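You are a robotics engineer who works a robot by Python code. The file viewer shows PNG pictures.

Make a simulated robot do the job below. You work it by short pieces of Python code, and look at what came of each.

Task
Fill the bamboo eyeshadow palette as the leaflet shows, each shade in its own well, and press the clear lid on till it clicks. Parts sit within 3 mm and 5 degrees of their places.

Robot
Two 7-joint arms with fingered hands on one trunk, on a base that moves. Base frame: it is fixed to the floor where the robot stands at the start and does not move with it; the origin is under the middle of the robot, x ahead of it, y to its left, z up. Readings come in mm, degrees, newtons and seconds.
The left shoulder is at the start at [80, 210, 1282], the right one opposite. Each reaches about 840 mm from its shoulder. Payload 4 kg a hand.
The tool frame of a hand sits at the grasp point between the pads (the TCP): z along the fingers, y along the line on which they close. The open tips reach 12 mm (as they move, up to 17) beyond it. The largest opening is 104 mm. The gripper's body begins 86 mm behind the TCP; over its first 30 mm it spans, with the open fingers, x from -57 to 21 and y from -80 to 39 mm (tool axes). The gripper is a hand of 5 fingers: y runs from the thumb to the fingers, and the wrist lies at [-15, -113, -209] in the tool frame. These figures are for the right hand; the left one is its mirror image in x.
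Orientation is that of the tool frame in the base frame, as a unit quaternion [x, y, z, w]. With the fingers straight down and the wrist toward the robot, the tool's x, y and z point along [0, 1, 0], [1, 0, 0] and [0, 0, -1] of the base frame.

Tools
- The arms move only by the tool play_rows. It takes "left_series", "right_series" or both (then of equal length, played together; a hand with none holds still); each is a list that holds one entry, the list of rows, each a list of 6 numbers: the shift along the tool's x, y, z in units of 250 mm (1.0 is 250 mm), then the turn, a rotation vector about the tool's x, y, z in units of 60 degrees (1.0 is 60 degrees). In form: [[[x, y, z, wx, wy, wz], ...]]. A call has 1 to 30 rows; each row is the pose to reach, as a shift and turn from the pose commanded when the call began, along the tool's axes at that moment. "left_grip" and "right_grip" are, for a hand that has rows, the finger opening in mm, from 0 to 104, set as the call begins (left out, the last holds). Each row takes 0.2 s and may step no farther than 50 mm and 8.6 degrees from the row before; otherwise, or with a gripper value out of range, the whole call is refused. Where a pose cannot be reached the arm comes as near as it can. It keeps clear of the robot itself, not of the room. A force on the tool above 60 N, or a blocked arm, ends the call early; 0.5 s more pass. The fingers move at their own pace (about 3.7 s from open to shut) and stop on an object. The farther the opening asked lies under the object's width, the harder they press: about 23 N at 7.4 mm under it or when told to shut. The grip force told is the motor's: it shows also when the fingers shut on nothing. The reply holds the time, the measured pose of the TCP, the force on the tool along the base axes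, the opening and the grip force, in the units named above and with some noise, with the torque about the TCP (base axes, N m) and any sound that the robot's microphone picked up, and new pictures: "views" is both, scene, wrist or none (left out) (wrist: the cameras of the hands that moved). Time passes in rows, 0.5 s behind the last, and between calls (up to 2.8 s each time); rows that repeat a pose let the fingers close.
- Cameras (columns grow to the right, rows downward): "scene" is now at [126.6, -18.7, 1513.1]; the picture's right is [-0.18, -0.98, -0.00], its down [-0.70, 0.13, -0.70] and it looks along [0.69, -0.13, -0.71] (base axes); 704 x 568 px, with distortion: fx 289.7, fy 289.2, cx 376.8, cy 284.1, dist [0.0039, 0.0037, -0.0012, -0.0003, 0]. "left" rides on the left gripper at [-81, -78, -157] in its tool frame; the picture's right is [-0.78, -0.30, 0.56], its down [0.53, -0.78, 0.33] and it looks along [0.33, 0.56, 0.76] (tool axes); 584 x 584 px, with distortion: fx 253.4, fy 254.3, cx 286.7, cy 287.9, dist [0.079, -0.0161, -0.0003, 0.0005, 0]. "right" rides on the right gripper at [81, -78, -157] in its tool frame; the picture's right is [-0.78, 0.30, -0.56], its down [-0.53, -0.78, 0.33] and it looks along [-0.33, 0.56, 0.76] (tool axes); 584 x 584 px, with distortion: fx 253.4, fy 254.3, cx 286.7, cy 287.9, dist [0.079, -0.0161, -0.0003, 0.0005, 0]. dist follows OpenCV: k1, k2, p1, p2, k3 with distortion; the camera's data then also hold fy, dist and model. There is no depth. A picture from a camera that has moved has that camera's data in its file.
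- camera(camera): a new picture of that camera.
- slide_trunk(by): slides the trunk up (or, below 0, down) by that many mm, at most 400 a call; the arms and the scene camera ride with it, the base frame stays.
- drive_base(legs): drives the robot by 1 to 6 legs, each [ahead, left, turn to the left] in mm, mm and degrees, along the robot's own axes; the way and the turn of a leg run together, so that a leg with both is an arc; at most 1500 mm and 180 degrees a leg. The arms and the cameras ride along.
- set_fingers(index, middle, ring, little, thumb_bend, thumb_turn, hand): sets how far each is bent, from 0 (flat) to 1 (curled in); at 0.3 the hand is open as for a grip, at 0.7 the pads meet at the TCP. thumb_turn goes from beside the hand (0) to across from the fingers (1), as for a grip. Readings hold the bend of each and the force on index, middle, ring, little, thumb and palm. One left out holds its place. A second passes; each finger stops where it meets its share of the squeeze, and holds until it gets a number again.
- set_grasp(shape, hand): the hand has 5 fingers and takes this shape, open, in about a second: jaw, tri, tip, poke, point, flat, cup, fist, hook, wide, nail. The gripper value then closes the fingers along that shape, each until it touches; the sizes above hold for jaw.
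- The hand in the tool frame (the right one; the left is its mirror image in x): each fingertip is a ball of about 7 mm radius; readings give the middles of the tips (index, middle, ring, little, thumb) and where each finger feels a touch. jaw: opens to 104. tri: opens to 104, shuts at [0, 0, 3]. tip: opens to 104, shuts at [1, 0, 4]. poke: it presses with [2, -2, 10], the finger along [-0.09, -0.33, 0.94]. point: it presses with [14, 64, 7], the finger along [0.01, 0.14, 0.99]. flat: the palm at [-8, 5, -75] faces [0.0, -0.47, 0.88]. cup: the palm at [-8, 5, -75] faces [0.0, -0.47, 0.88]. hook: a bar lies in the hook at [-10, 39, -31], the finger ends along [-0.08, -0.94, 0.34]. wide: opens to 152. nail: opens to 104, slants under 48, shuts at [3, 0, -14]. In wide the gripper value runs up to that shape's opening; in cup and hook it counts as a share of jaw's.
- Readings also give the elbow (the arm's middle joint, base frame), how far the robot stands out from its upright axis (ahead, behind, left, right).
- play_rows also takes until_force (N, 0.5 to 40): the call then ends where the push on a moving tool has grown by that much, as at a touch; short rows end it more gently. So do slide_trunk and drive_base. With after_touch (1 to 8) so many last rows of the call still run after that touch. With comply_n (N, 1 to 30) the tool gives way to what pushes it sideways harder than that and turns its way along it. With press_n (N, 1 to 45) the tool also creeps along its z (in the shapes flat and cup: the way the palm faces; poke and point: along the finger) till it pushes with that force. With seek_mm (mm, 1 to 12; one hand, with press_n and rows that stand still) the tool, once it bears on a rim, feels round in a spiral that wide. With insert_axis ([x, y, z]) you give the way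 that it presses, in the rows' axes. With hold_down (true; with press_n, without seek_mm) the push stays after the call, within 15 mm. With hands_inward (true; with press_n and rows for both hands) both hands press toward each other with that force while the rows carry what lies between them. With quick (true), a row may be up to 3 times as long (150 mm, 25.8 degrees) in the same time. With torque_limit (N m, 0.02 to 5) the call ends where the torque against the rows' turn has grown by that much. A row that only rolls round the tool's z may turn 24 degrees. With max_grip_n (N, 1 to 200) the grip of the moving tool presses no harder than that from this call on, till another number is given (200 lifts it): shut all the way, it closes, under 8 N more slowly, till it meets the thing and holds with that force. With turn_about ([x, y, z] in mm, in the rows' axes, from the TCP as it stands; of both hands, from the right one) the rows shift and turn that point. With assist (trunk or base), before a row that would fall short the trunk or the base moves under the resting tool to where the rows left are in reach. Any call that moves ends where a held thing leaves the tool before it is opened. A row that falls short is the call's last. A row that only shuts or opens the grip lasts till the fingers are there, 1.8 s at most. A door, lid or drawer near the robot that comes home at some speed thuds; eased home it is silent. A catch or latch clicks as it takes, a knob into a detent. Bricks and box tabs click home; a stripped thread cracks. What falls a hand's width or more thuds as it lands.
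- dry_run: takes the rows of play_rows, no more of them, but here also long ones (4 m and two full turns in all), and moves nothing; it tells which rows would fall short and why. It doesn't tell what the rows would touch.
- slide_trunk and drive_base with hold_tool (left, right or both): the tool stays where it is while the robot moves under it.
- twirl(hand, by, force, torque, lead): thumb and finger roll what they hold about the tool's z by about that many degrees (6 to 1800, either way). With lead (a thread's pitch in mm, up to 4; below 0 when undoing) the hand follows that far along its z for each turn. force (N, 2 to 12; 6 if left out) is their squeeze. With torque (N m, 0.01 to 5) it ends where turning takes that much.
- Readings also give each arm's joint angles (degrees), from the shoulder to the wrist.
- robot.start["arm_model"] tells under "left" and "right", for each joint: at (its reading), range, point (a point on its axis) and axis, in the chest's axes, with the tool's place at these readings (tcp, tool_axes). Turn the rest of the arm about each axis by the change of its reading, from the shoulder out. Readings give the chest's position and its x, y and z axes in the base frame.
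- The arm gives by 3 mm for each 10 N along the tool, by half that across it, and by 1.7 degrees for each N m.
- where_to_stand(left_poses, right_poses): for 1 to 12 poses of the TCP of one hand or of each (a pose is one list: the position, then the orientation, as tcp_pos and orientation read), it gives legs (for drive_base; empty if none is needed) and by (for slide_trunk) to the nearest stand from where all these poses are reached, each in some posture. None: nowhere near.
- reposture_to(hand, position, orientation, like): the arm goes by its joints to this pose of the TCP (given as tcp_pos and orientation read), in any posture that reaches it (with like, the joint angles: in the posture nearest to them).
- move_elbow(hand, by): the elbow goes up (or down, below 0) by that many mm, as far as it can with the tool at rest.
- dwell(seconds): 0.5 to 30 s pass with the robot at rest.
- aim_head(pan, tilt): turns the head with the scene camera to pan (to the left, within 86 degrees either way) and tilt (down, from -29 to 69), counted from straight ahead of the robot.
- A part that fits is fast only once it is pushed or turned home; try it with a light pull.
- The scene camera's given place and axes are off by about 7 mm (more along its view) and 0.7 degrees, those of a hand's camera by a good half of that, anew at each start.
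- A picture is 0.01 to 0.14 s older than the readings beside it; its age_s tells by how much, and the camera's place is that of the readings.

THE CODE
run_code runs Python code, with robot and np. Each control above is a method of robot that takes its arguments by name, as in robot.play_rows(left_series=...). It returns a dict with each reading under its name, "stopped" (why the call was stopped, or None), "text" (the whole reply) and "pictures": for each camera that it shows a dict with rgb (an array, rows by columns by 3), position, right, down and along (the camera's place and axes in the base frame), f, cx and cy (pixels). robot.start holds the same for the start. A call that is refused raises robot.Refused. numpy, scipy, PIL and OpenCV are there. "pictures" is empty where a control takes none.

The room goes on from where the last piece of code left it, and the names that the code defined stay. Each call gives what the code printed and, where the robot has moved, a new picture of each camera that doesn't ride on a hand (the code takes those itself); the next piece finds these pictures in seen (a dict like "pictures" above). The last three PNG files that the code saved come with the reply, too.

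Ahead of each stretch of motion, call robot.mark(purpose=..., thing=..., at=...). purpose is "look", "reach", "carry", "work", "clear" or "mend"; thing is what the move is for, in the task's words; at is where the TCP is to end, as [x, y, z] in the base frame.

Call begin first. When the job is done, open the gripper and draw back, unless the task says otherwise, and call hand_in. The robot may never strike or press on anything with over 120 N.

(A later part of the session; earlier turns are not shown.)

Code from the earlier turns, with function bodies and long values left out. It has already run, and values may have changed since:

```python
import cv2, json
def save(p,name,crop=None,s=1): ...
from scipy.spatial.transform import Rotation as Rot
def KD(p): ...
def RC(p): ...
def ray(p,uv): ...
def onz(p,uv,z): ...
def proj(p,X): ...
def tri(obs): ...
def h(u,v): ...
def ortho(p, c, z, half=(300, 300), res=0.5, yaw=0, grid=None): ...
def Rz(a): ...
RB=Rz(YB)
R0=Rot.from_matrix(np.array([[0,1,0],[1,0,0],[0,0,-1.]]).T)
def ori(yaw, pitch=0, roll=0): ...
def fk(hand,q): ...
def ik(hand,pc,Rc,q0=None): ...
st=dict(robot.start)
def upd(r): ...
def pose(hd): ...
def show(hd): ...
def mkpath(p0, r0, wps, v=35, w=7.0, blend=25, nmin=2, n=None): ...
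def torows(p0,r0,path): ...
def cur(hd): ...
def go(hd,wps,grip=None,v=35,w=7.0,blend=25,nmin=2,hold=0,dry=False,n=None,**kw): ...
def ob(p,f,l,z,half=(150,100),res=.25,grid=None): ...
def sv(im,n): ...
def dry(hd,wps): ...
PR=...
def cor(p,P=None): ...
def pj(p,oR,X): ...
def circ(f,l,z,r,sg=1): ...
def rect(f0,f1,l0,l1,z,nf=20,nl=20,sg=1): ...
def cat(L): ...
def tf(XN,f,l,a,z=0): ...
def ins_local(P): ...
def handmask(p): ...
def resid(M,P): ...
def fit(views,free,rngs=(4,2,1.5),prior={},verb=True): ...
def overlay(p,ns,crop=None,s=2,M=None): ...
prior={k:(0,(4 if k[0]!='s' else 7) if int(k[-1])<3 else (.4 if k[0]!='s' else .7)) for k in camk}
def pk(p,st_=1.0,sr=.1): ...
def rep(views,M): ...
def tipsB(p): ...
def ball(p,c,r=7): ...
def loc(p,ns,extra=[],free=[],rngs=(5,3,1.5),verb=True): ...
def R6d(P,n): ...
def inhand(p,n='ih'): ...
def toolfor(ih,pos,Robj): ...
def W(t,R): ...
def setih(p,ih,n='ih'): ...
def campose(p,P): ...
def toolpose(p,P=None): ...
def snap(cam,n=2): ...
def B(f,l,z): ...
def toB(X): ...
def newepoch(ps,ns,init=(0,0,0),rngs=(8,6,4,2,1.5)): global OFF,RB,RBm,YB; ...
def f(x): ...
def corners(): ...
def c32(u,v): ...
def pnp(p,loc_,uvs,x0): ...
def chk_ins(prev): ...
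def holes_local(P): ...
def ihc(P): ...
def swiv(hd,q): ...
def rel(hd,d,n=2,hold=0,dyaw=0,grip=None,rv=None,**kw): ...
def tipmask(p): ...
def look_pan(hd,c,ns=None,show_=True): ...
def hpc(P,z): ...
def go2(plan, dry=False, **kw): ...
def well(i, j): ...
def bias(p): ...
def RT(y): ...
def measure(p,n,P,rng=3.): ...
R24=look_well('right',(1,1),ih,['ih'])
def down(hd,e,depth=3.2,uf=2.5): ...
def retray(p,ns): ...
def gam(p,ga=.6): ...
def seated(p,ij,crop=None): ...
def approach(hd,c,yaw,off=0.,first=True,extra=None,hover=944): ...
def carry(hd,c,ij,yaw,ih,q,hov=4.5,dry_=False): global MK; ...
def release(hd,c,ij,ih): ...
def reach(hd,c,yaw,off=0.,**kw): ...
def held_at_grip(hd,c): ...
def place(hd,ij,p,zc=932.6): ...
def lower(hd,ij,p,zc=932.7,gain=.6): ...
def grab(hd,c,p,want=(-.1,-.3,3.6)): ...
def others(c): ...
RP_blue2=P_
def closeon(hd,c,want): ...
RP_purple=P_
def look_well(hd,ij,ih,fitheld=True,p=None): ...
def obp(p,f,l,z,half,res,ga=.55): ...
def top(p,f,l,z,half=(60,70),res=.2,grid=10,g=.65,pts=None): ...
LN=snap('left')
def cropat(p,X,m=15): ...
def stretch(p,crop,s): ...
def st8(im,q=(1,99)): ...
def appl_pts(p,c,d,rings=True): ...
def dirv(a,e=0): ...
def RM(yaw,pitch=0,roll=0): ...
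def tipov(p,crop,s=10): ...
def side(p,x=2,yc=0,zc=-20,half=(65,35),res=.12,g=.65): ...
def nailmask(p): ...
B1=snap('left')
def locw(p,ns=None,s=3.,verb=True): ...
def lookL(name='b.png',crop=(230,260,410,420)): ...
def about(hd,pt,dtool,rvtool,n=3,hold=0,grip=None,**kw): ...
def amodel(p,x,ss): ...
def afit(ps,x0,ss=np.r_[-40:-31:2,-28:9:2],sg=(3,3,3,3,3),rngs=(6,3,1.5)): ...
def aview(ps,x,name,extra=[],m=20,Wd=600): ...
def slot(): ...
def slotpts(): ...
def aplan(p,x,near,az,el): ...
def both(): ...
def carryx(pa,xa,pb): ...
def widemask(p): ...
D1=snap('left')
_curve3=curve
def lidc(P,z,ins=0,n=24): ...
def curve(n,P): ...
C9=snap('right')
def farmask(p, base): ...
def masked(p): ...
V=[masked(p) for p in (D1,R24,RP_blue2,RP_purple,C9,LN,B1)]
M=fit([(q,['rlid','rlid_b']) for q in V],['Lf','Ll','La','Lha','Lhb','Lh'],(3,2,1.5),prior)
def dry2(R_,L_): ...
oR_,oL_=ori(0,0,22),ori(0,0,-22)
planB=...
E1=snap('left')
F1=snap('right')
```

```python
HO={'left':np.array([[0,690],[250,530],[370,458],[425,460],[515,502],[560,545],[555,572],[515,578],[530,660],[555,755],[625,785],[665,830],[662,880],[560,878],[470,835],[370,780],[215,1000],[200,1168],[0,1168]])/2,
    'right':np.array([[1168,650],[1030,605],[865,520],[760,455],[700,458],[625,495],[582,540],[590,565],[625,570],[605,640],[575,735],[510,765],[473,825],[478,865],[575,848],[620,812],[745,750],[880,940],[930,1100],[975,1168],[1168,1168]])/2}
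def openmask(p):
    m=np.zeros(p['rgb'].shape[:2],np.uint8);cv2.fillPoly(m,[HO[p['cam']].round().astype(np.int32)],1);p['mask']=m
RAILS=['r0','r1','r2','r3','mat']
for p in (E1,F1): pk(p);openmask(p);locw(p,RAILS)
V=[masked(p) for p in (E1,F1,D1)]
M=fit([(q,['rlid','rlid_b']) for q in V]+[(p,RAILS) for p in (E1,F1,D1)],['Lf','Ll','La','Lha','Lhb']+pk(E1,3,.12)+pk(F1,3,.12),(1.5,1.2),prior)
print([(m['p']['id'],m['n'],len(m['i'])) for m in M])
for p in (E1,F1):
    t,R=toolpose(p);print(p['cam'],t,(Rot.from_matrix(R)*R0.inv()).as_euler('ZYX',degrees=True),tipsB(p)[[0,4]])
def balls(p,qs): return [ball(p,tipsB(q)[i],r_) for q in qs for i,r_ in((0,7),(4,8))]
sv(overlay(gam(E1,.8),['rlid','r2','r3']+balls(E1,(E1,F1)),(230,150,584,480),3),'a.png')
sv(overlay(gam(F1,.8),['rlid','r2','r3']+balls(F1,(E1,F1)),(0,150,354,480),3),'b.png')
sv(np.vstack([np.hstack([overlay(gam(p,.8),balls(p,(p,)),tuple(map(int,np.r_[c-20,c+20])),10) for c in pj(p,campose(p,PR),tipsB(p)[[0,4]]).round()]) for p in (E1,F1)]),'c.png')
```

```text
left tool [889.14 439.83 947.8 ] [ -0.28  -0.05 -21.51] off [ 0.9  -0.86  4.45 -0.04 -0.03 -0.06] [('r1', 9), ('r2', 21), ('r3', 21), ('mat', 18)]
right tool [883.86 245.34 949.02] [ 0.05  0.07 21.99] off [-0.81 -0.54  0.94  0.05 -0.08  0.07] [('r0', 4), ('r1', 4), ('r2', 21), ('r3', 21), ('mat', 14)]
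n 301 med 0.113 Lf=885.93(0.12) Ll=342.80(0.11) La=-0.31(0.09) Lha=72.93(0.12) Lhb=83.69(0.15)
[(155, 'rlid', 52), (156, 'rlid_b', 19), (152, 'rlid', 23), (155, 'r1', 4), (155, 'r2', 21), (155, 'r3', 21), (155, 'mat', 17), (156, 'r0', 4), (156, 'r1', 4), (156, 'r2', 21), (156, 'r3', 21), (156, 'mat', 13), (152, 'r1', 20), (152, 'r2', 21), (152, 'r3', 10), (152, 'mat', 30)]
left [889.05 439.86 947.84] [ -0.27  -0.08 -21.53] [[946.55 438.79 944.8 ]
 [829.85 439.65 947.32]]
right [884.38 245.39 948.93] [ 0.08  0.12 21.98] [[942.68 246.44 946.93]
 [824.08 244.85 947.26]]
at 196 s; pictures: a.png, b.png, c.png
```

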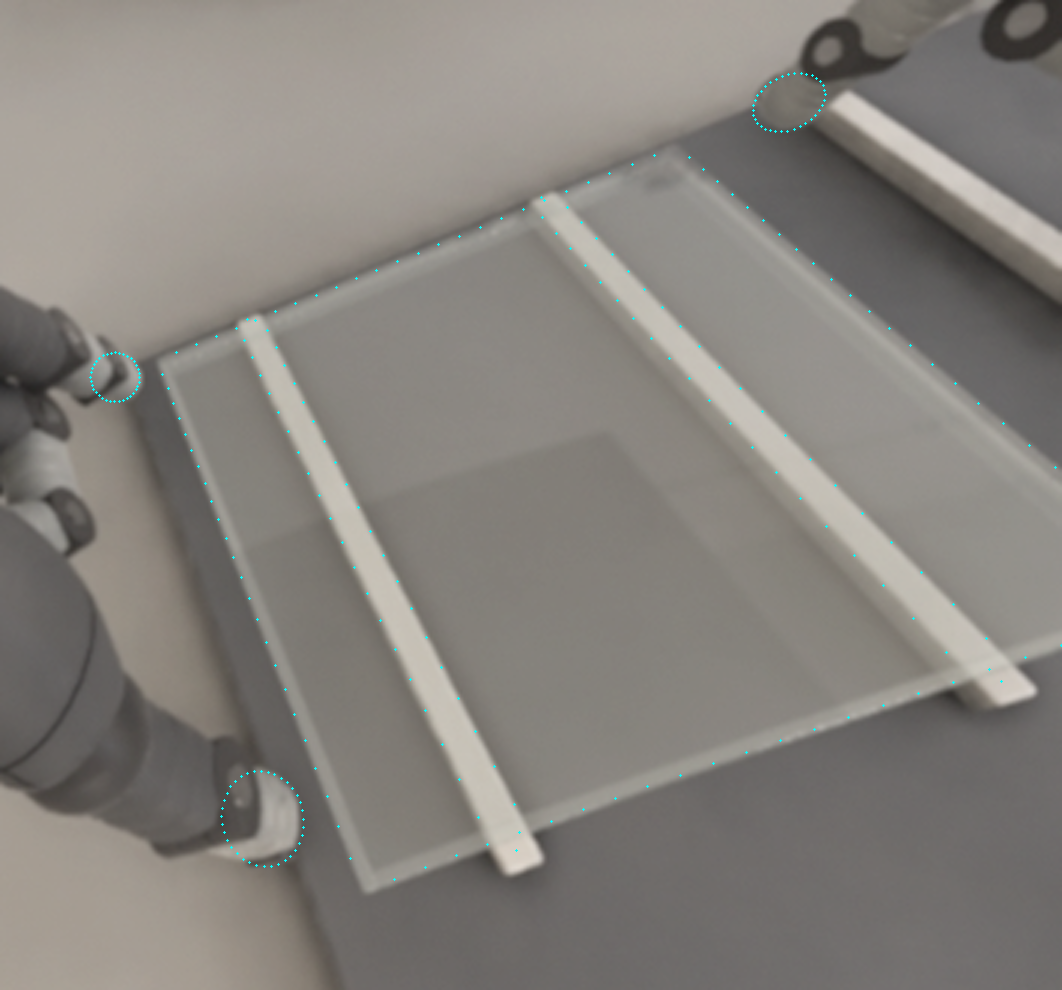

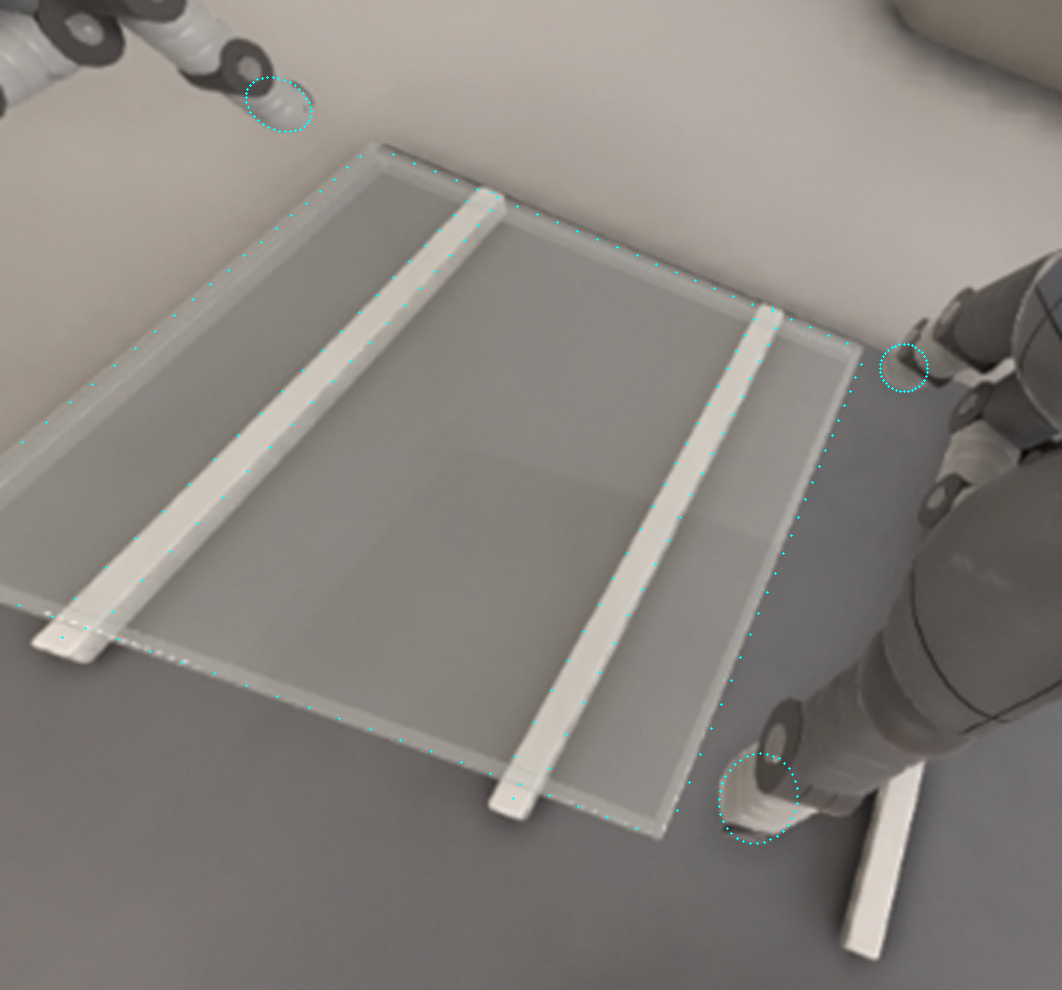

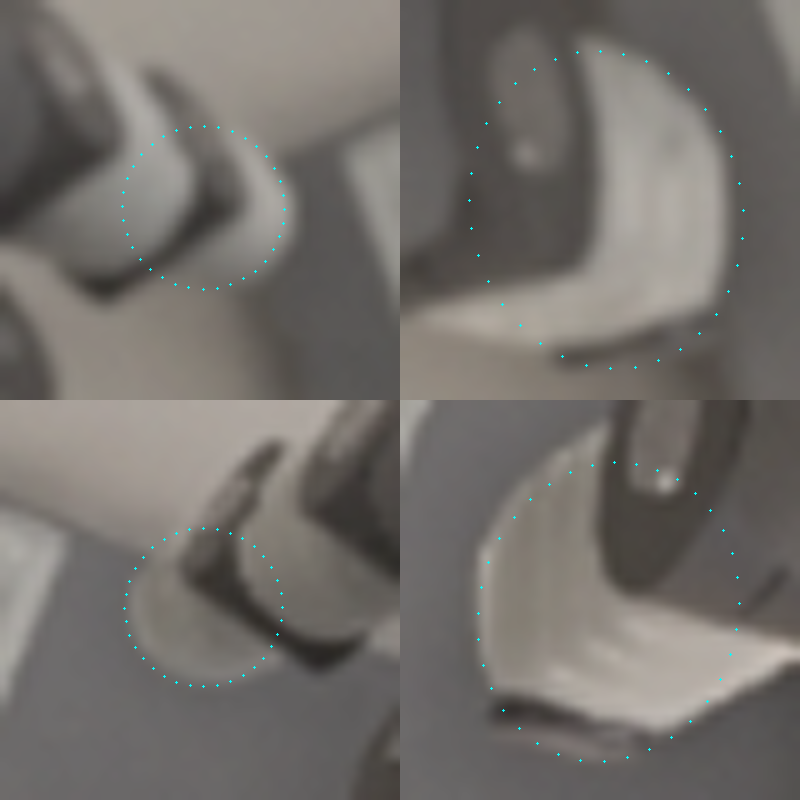

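```python
def wp(hd,d,rv=(0,0,0)):
    p0,r0=cur(hd);return (p0+RB.apply(np.array(d,float)),Rot.from_rotvec(np.radians(RB.apply(np.array(rv,float))))*r0)
go2({'left':dict(wps=[wp('left',(-2.3,0,-21.8),(0,-.6,.7)),wp('left',(-2.3,-4.2,-21.8),(0,-.6,.7))],v=6,blend=2,n=5),
     'right':dict(wps=[wp('right',(2.5,1.5,-22.8),(0,-.6,-.5)),wp('right',(2.5,6.1,-22.8),(0,-.6,-.5))],v=6,blend=2,n=5)})
def boost(p):
    q=masked(p);q['fl']=p['rgb'].astype(np.float32)*2.5;return q
def pair(ns=RAILS):
    ps=[snap('left',3),snap('right',3)]
    for p in ps: pk(p);openmask(p);locw(p,ns);print('   tips',tipsB(p)[0],tipsB(p)[4])
    return ps
E2,F2=pair()
M=fit([(boost(q),['rlid','rlid_b']) for q in (E2,F2,E1,F1,D1,C9)],['Lf','Ll','La','Lha','Lhb','Lh'],(2,1.5,1.2),prior)
print([(m['p']['id'],m['n'],len(m['i'])) for m in M])
sv(overlay(gam(E2,.8),['rlid','rlid_b']+balls(E2,(E2,F2)),(230,130,584,480),3),'a.png')
sv(overlay(gam(F2,.8),['rlid','rlid_b']+balls(F2,(E2,F2)),(0,130,354,480),3),'b.png')
def tipviews(ps,name='c.png',ex=[]):
    sv(np.vstack([np.hstack([overlay(gam(p,.8),ex,tuple(map(int,np.r_[c-20,c+20])),9) for c in pj(p,campose(p,PR),np.vstack([tipsB(p)[[0,4]],tipsB(q)[0]])).round()]) for p,q in (ps,ps[::-1])]),name)
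tipviews((E2,F2))
```

```text
left t 199.0 B [887.8  437.01 923.5 ] ypr [  0.43  -0.81 -21.92] F [-0.2, 0.7, 0.5] w 94.8 gf 0.1 ff [0.0, 0.0, 0.0, 0.0, 0.1, 0.0] stop None
right t 199.0 B [886.69 253.18 926.3 ] ypr [-0.36 -0.79 21.58] F [0.1, -0.2, -0.4] w 97.0 gf 0.1 ff [0.0, 0.0, 0.0, 0.1, 0.1, 0.0] stop None
left tool [890.48 434.85 918.78] [  0.49  -0.72 -21.79] off [ 2.93 -3.32 -2.16 -0.01 -0.03 -0.02] [('r3', 21), ('mat', 12)]
   tips [948.01 434.52 916.39] [831.29 433.84 917.59]
right tool [882.56 251.73 927.95] [-0.4  -0.77 21.64] off [-3.72 -1.53  1.06  0.04 -0.07  0.01] [('r1', 5), ('r2', 20), ('r3', 20), ('mat', 14)]
   tips [940.88 252.28 926.85] [822.29 251.68 925.34]
n 126 med 0.12 Lf=885.37(0.15) Ll=343.42(0.08) La=-0.26(0.09) Lha=72.45(0.15) Lhb=83.06(0.08) Lh=9.66(0.19)
[(158, 'rlid', 21), (155, 'rlid', 50), (156, 'rlid', 4), (156, 'rlid_b', 19), (152, 'rlid', 12), (154, 'rlid_b', 20)]
at 200 s; pictures: scene, a.png, b.png, c.png
```

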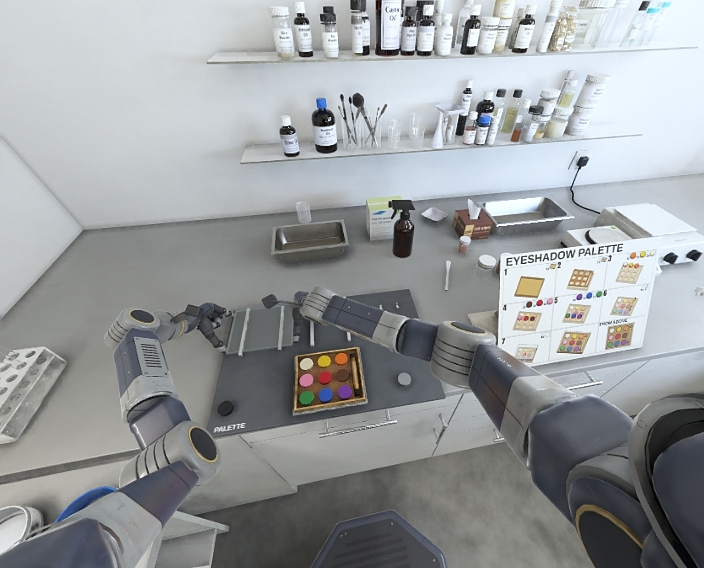

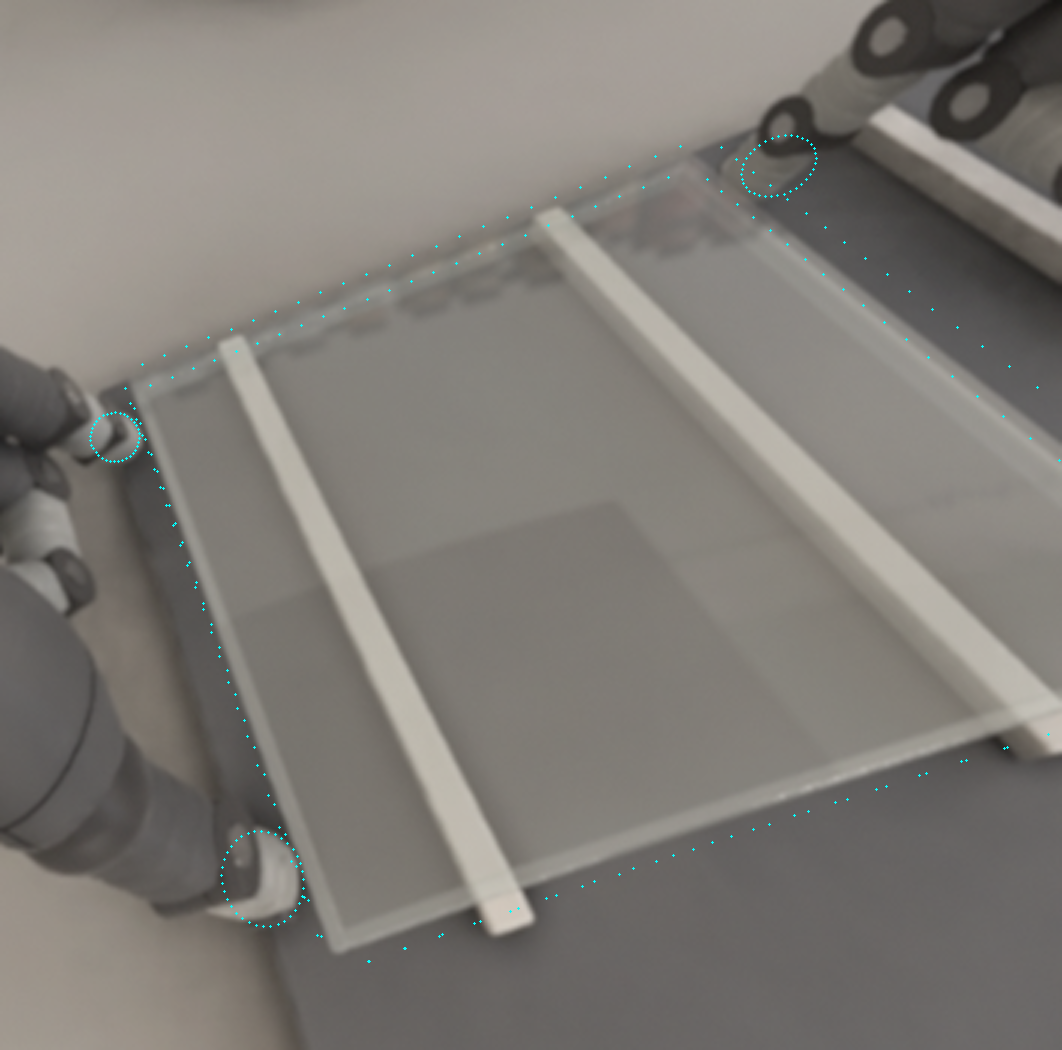

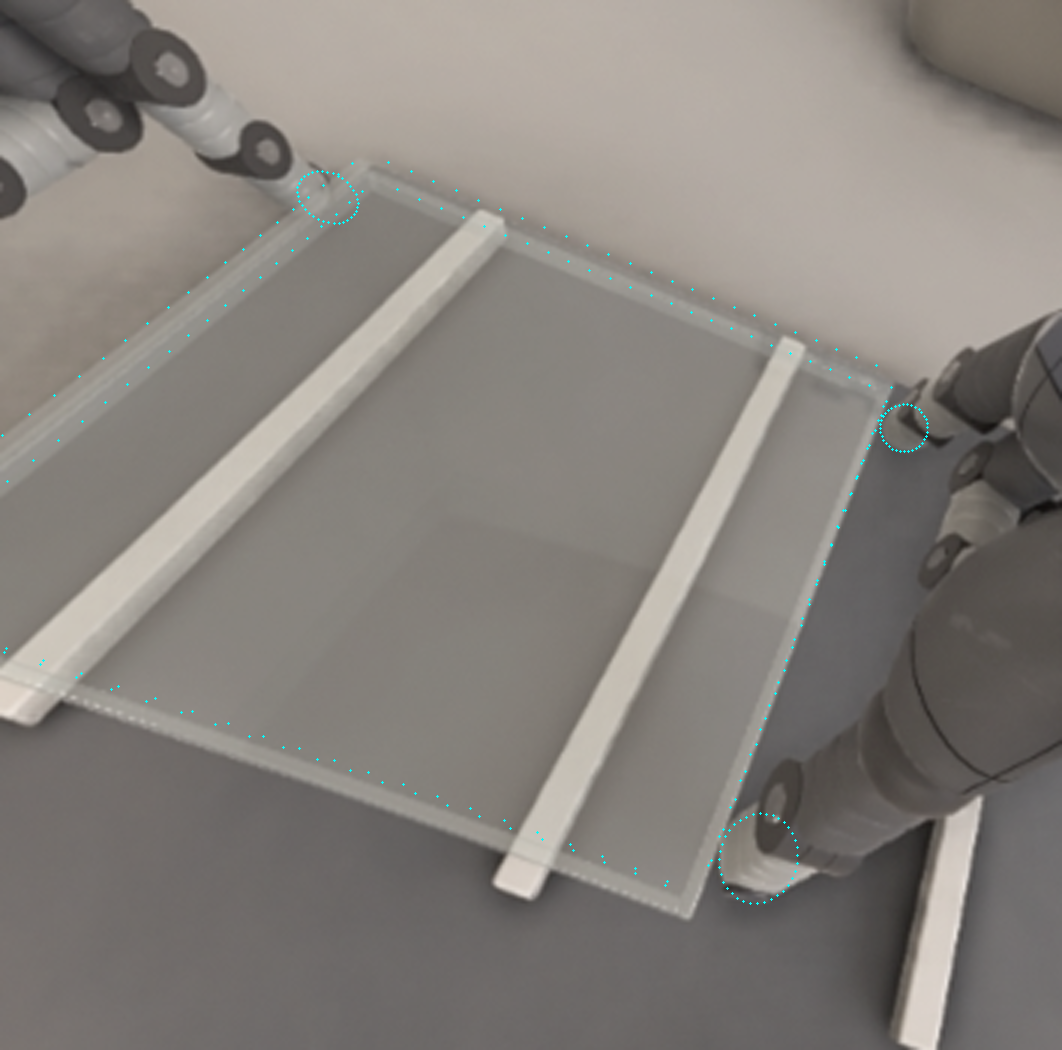

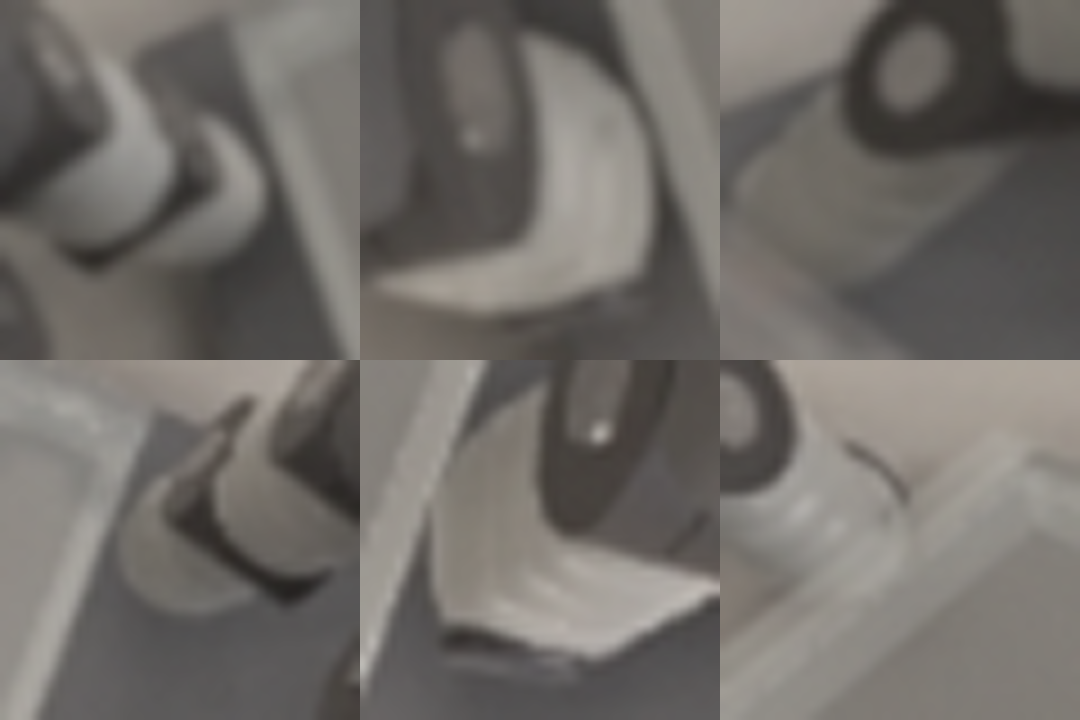

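```python
def pkf(p,prev,s=1.,sr=.08):
    ks=pk(p)
    for i,k in enumerate(ks):
        v=PR['p%d_%d'%(prev['id'],i)];PR[k]=v;prior[k]=(v,s if i<3 else sr)
    return ks
def tp(p):
    t,R=toolpose(p);T=np.array([[0,58,2.6],[0,-59.7,1.1]])@R.T+t
    print(p['cam'],'tool',t,(Rot.from_matrix(R)*R0.inv()).as_euler('ZYX',degrees=True),'off',np.array([PR['p%d_%d'%(p['id'],i)] for i in range(6)]),'tips',T[0],T[1])
PR.update(Lf=885.8,Ll=343.45,La=-.25,Lha=73.,Lhb=83.,Lh=9.3)
def boost(p):
    q=dict(p);q['fl']=p['rgb'].astype(np.float32)*2.5;return q
for p,q in((E2,E1),(F2,F1)):
    fit([(p,RAILS)],pkf(p,q),(3,2),prior,False)
ps=(E2,F2,E1,F1,D1)
M=fit([(boost(masked(q)),['rlid','rlid_b']) for q in ps+(C9,)]+[(p,RAILS) for p in ps],['Lf','Ll','La','Lha','Lhb','Lh']+[k for p in ps for k in ['p%d_%d'%(p['id'],i) for i in range(6)]],(1.5,1.2),prior)
print([(m['p']['id'],m['n'],len(m['i'])) for m in M]);tp(E2);tp(F2)
sv(overlay(gam(E2,.8),['rlid','rlid_b']+balls(E2,(E2,F2)),(230,130,584,480),3),'a.png')
sv(overlay(gam(F2,.8),['rlid','rlid_b']+balls(F2,(E2,F2)),(0,130,354,480),3),'b.png')
```

```text
n 457 med 0.107 Lf=885.76(7.07) Ll=343.45(0.10) La=-0.28(0.08) Lha=73.21(7.07) Lhb=83.00(0.10) Lh=9.74(0.23)
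[(157, 'rlid', 38), (158, 'rlid', 22), (155, 'rlid', 43), (156, 'rlid_b', 19), (154, 'rlid_b', 24), (157, 'r2', 21), (157, 'r3', 21), (157, 'mat', 6), (158, 'r1', 5), (158, 'r2', 20), (158, 'r3', 20), (158, 'mat', 11), (155, 'r1', 4), (155, 'r2', 21), (155, 'r3', 21), (155, 'mat', 17), (156, 'r0', 4), (156, 'r1', 4), (156, 'r2', 21), (156, 'r3', 21), (156, 'mat', 13), (152, 'r1', 20), (152, 'r2', 21), (152, 'r3', 10), (152, 'mat', 30)]
left tool [887.75 436.12 926.62] [  0.54  -0.72 -21.87] off [ 0.21 -1.88  5.7  -0.    0.01 -0.11] tips [945.78 435.7  924.94] [828.08 435.14 924.85]
right tool [885.09 251.79 927.74] [-0.41 -0.72 21.67] off [-1.03 -1.54  0.94 -0.   -0.11  0.03] tips [943.12 252.34 926.05] [825.41 252.62 925.97]
at 200 s; pictures: a.png, b.png
```

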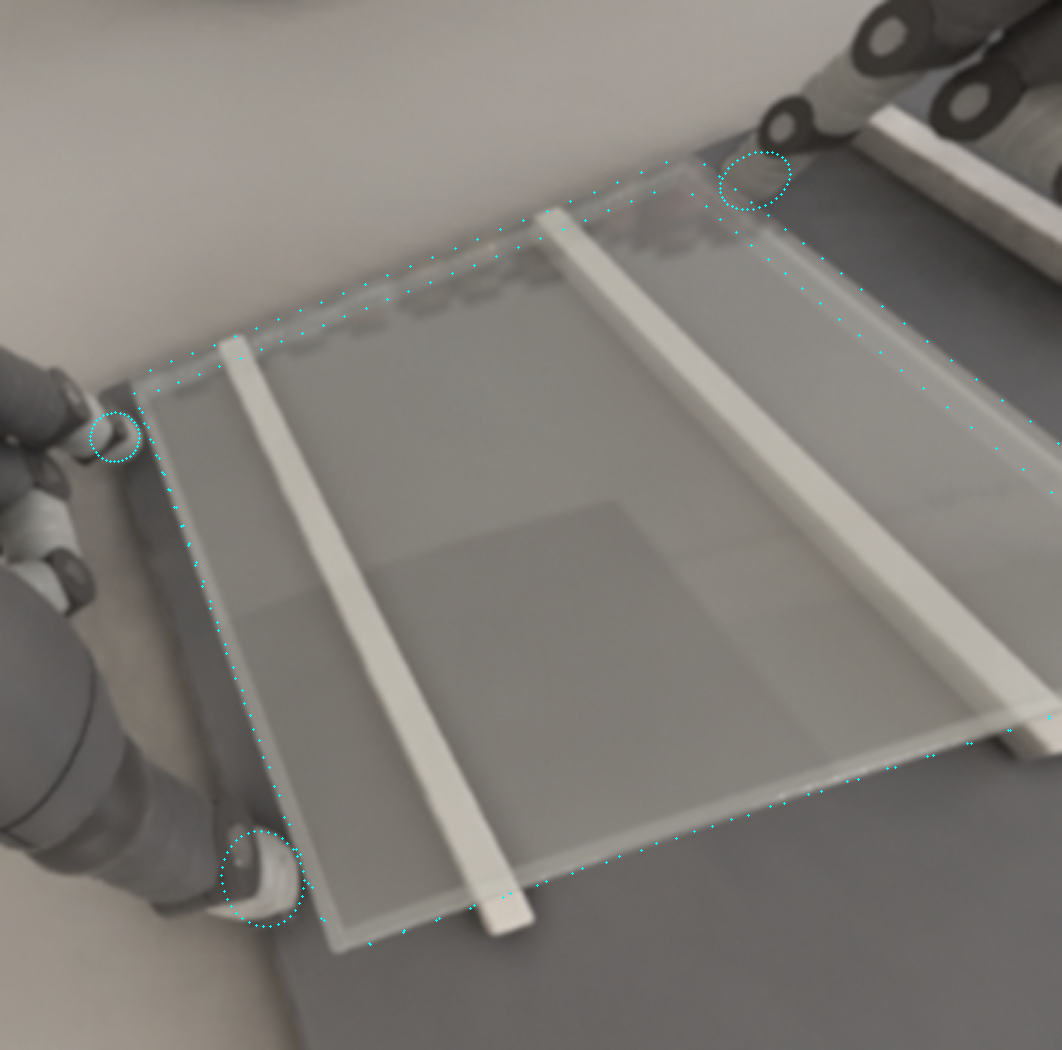

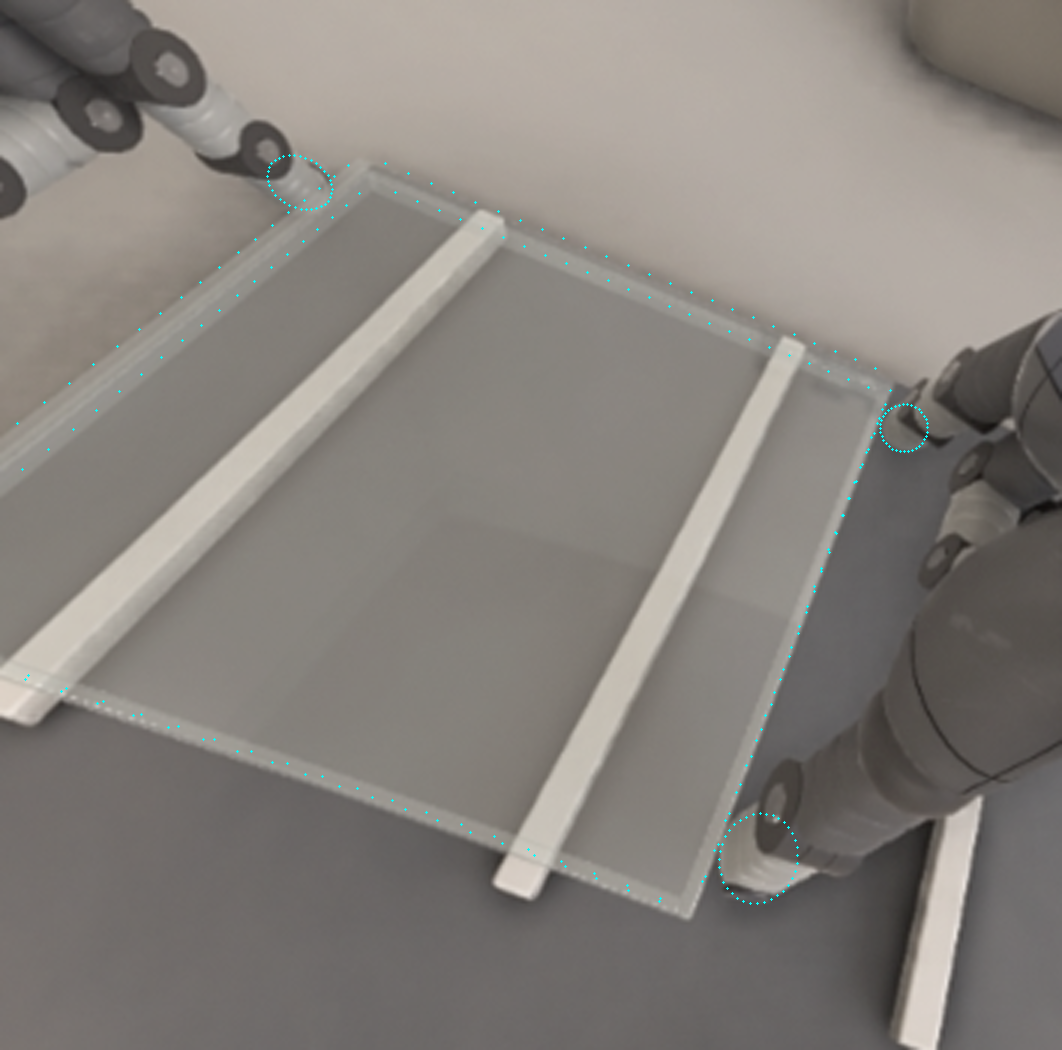

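```python
def forces():
    for hd in('left','right'):
        print(hd,'F(mat)',RB.inv().apply(st.get(hd+'_mean force') or st[hd+'_contact_force']).round(1),RB.inv().apply(st[hd+'_contact_force']).round(1),'M',RB.inv().apply(st[hd+'_moment']).round(2),'tips',st[hd+'_fingertips'][0],st[hd+'_fingertips'][4],'w',st[hd+'_width'])
go2({'left':dict(wps=[wp('left',(-1,0,-1.0)),wp('left',(-1,-4,-1.0))],v=1.5,blend=.1,n=4),
     'right':dict(wps=[wp('right',(.5,0,-2.0)),wp('right',(.5,3.5,-2.0))],v=1.5,blend=.1,n=4)})
forces()
def pair(prev,ns=RAILS):
    ps=[snap('left',3),snap('right',3)]
    for p,q in zip(ps,prev): openmask(p);fit([(p,ns)],pkf(p,q,1.2),(4,2,1.5),prior,False);tp(p)
    return ps
E3,F3=pair((E2,F2));tipviews((E3,F3))
sv(overlay(gam(E3,.8),['rlid','rlid_b'],(230,130,584,480),3),'a.png')
sv(overlay(gam(F3,.8),['rlid','rlid_b'],(0,130,354,480),3),'b.png')
```

```text
left t 203.1 B [887.17 435.36 922.1 ] ypr [  0.43  -0.81 -21.92] F [0.7, 1.6, 0.2] w 95.5 gf 0.1 ff [0.6, 0.1, 0.0, 0.0, 1.2, 0.2] stop None
right t 203.1 B [886.64 254.66 923.2 ] ypr [-0.42 -0.61 21.96] F [-1.3, -1.7, -0.2] w 92.1 gf 0.1 ff [0.5, 0.0, 0.1, 0.0, 1.3, 0.1] stop None
  > left_touch: [[-5.9, 57.3, 4.8], -, -, -, [-5.2, -59.6, 4.1]]
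  > right_touch: [[4.3, 59.5, 4.4], -, -, -, [4.2, -59.7, 3.8]]
left F(mat) [-0.4  3.6 -0.7] [0.1 1.7 0.2] M [ 0.05  0.04 -0.02] tips [0.4, 57.5, 3.2] [1.2, -59.5, 1.2] w 95.5
right F(mat) [ 0.   0.  -0.1] [-0.6 -2.1 -0.2] M [0.02 0.02 0.06] tips [0.2, 59.3, 1.9] [-0.8, -60.4, 1.3] w 92.1
left tool [886.15 433.35 926.02] [  0.5   -0.72 -21.86] off [-0.33 -2.29  4.87 -0.02  0.01 -0.12] tips [944.18 432.89 924.33] [826.48 432.42 924.25]
right tool [884.26 254.36 924.88] [-0.18 -0.65 22.18] off [-2.93 -1.8   1.35 -0.02 -0.15  0.05] tips [942.29 255.16 923.13] [824.58 254.97 923.19]
at 204 s; pictures: scene, c.png, a.png, b.png
```

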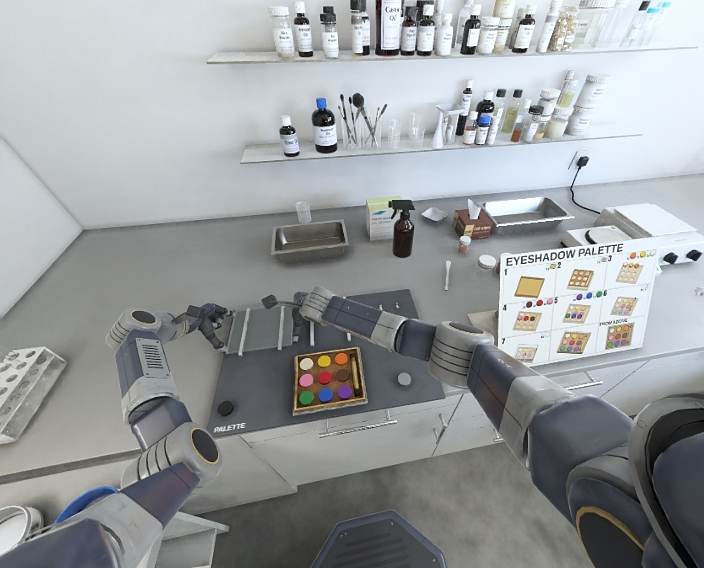

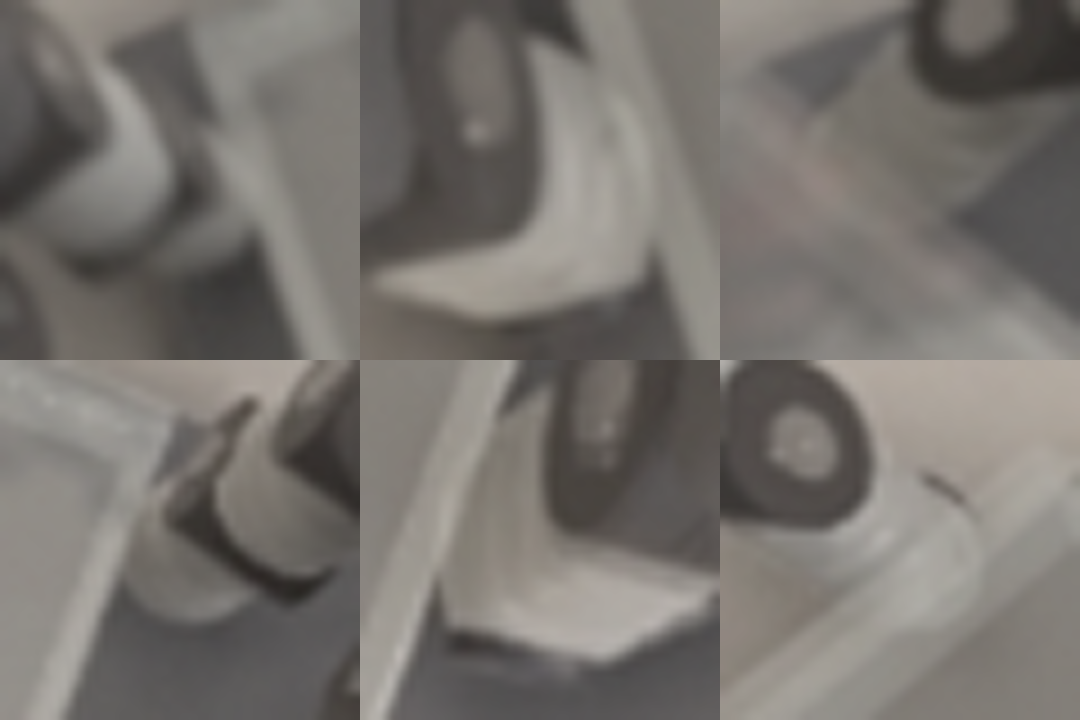

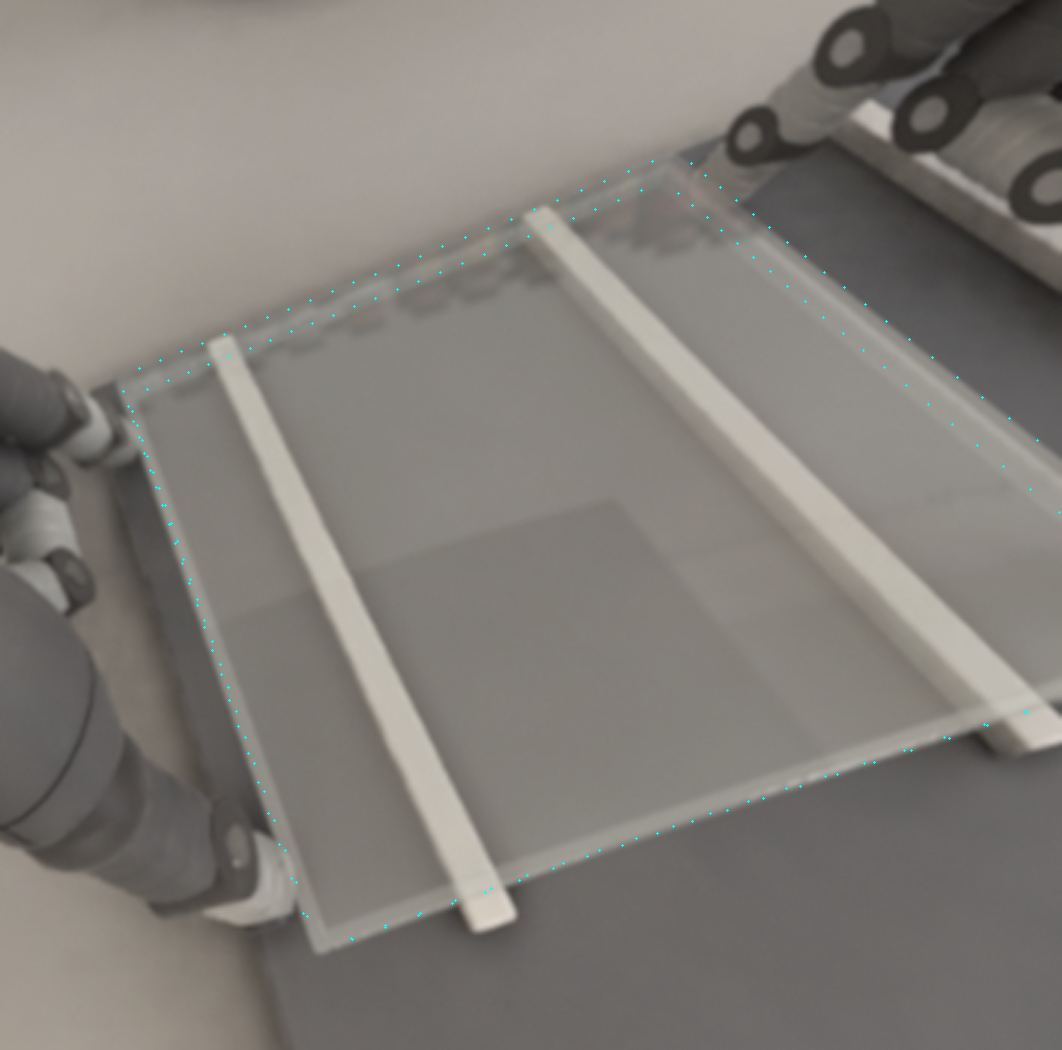

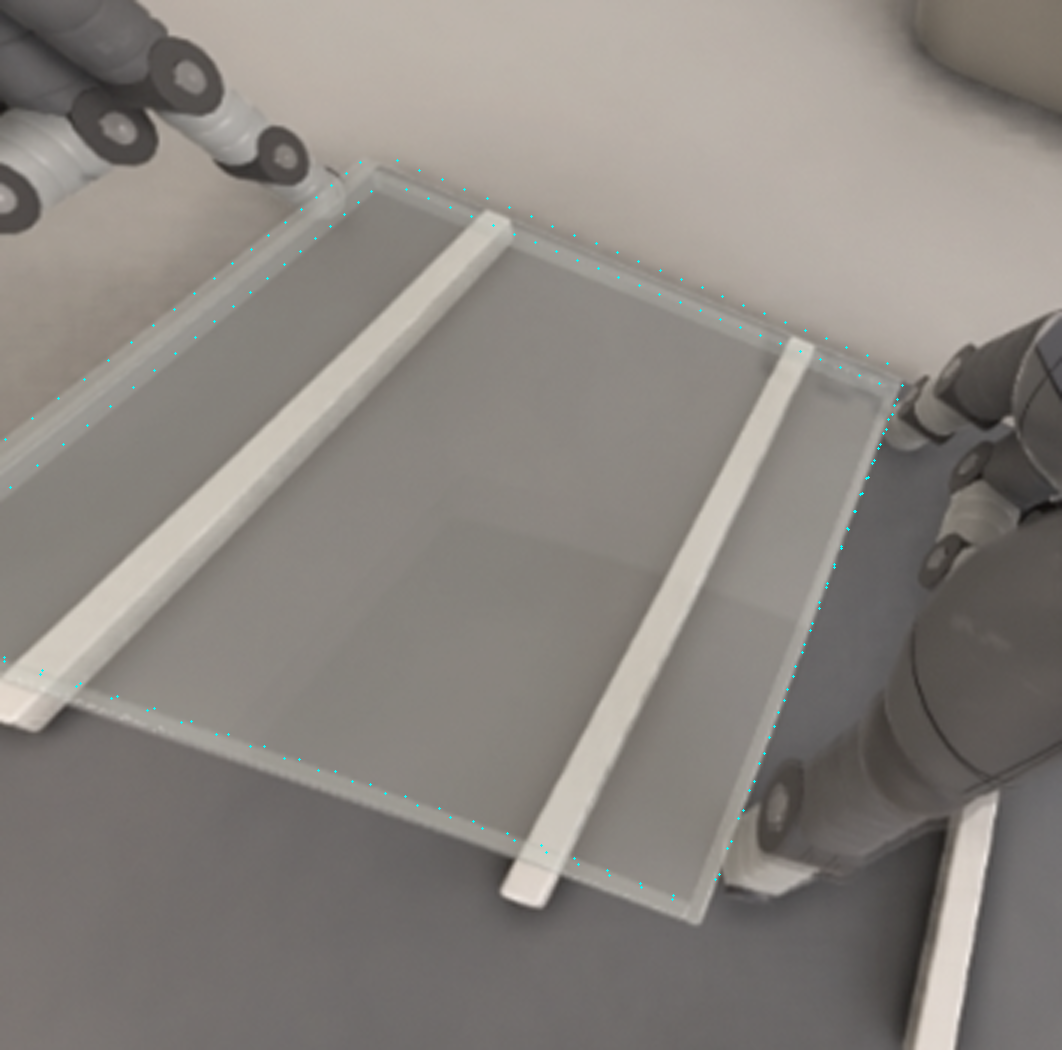

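```python
seq={c:[] for c in('left','right')}
for i in range(4):
    for c in seq: seq[c].append(robot.camera(camera=c)['pictures'][c])
rows=[]
for c,p in(('left',E3),('right',F3)):
    for u in pj(p,campose(p,PR),tipsB(p)[[0,4]]).round().astype(int):
        rows.append(np.hstack([cv2.resize(gam(q,.8)['rgb'][u[1]-20:u[1]+20,u[0]-20:u[0]+20],None,fx=6,fy=6,interpolation=cv2.INTER_CUBIC) for q in [E2 if c=='left' else F2]+seq[c]]))
sv(np.vstack(rows),'a.png');print(st['left_bend'],st['right_bend'],E2['st']['left_bend'],E2['st']['right_bend'])
```

```text
[0.31, 0.93, 0.95, 0.96, 0.35, 0.98] [0.31, 0.93, 0.95, 0.96, 0.34, 0.98] [0.31, 0.93, 0.95, 0.96, 0.35, 0.98] [0.31, 0.93, 0.95, 0.96, 0.33, 0.97]
at 207 s; pictures: a.png
```

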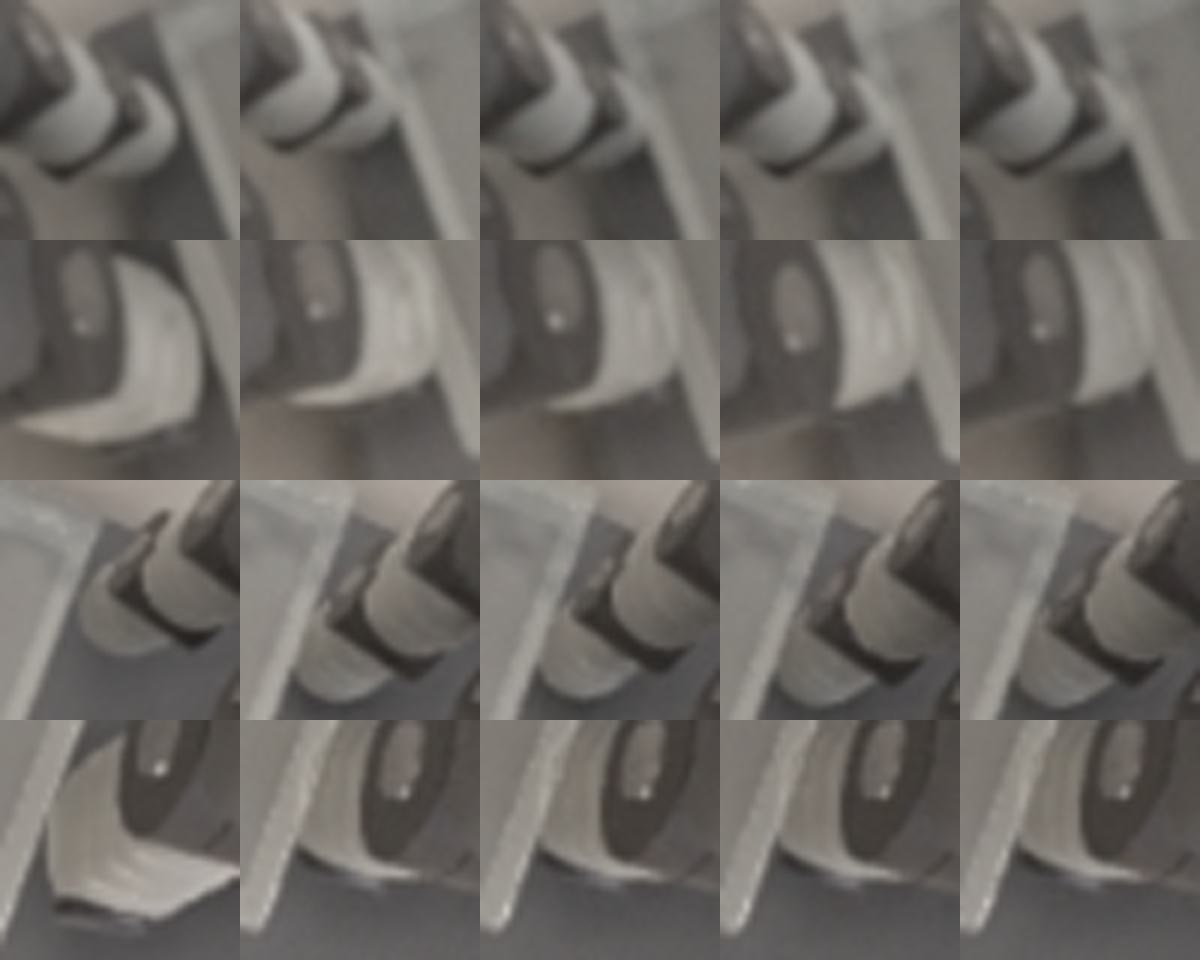

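```python
for hd in('left','right'):
    r=upd(robot.set_fingers(little=.96,hand=hd));show(hd);print(st[hd+'_bend'],st[hd+'_shape'],st.get(hd+'_touch'))
for hd in('left','right'): st.pop(hd+'_mean force',None)
forces();show('left')
E4,F4=pair((E2,F2));tipviews((E4,F4))
sv(overlay(gam(E4,.8),['rlid','rlid_b'],(230,130,584,480),3),'a.png')
sv(overlay(gam(F4,.8),['rlid','rlid_b'],(0,130,354,480),3),'b.png');print(tipsB(E4)[[0,4]],tipsB(F4)[[0,4]])
```

```text
left t 210.2 B [886.13 435.81 923.4 ] ypr [  0.43  -0.81 -21.92] F [0.8, 3.1, 0.1] w 99.8 gf 1.8 ff [0.7, 0.1, 0.1, 0.1, 2.9, 0.1] stop None
[0.29, 0.93, 0.95, 0.96, 0.38, 0.98] fingers [[-6.0, 60.1, 4.2], None, None, None, [-5.9, -54.9, 2.8]]
right t 211.2 B [888.31 254.79 924.1 ] ypr [-0.46 -0.77 21.99] F [-1.2, -4.0, 0.2] w 87.9 gf 1.7 ff [1.1, 0.1, 0.1, 0.1, 2.5, 0.0] stop None
[0.36, 0.93, 0.95, 0.97, 0.38, 0.99] fingers [[6.2, 47.2, 8.0], None, None, None, [5.5, -57.0, 4.7]]
left F(mat) [ 0.4  3.6 -0.4] [ 0.4  3.6 -0.4] M [ 0.01 -0.03 -0.11] tips [-0.5, 60.7, 2.2] [-0.3, -55.6, 1.7] w 99.8
right F(mat) [ 0.4 -4.2  0.2] [ 0.4 -4.2  0.2] M [-0.07 -0.02  0.06] tips [0.7, 46.9, 5.7] [0.0, -55.6, 2.0] w 87.9
left t 211.2 B [886.22 435.85 923.4 ] ypr [  0.43  -0.81 -21.92] F [1.7, 3.2, -0.4] w 99.8 gf 1.2 ff [0.9, 0.1, 0.0, 0.0, 2.8, 0.0] stop None
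left tool [886.55 434.11 925.92] [  0.38  -0.8  -21.81] off [ 0.3  -2.08  4.78 -0.02 -0.01 -0.08] tips [944.59 433.52 924.31] [826.88 433.31 924.07]
right tool [888.33 253.98 925.08] [-0.23 -0.78 22.13] off [ 0.74 -1.88  1.42  0.06 -0.11  0.07] tips [946.37 254.72 923.46] [828.66 254.64 923.25]
[[947.28 433.22 924.91]
 [830.99 432.83 923.68]] [[935.31 256.58 920.7 ]
 [832.77 254.96 922.48]]
at 211 s; pictures: scene, c.png, a.png, b.png
```

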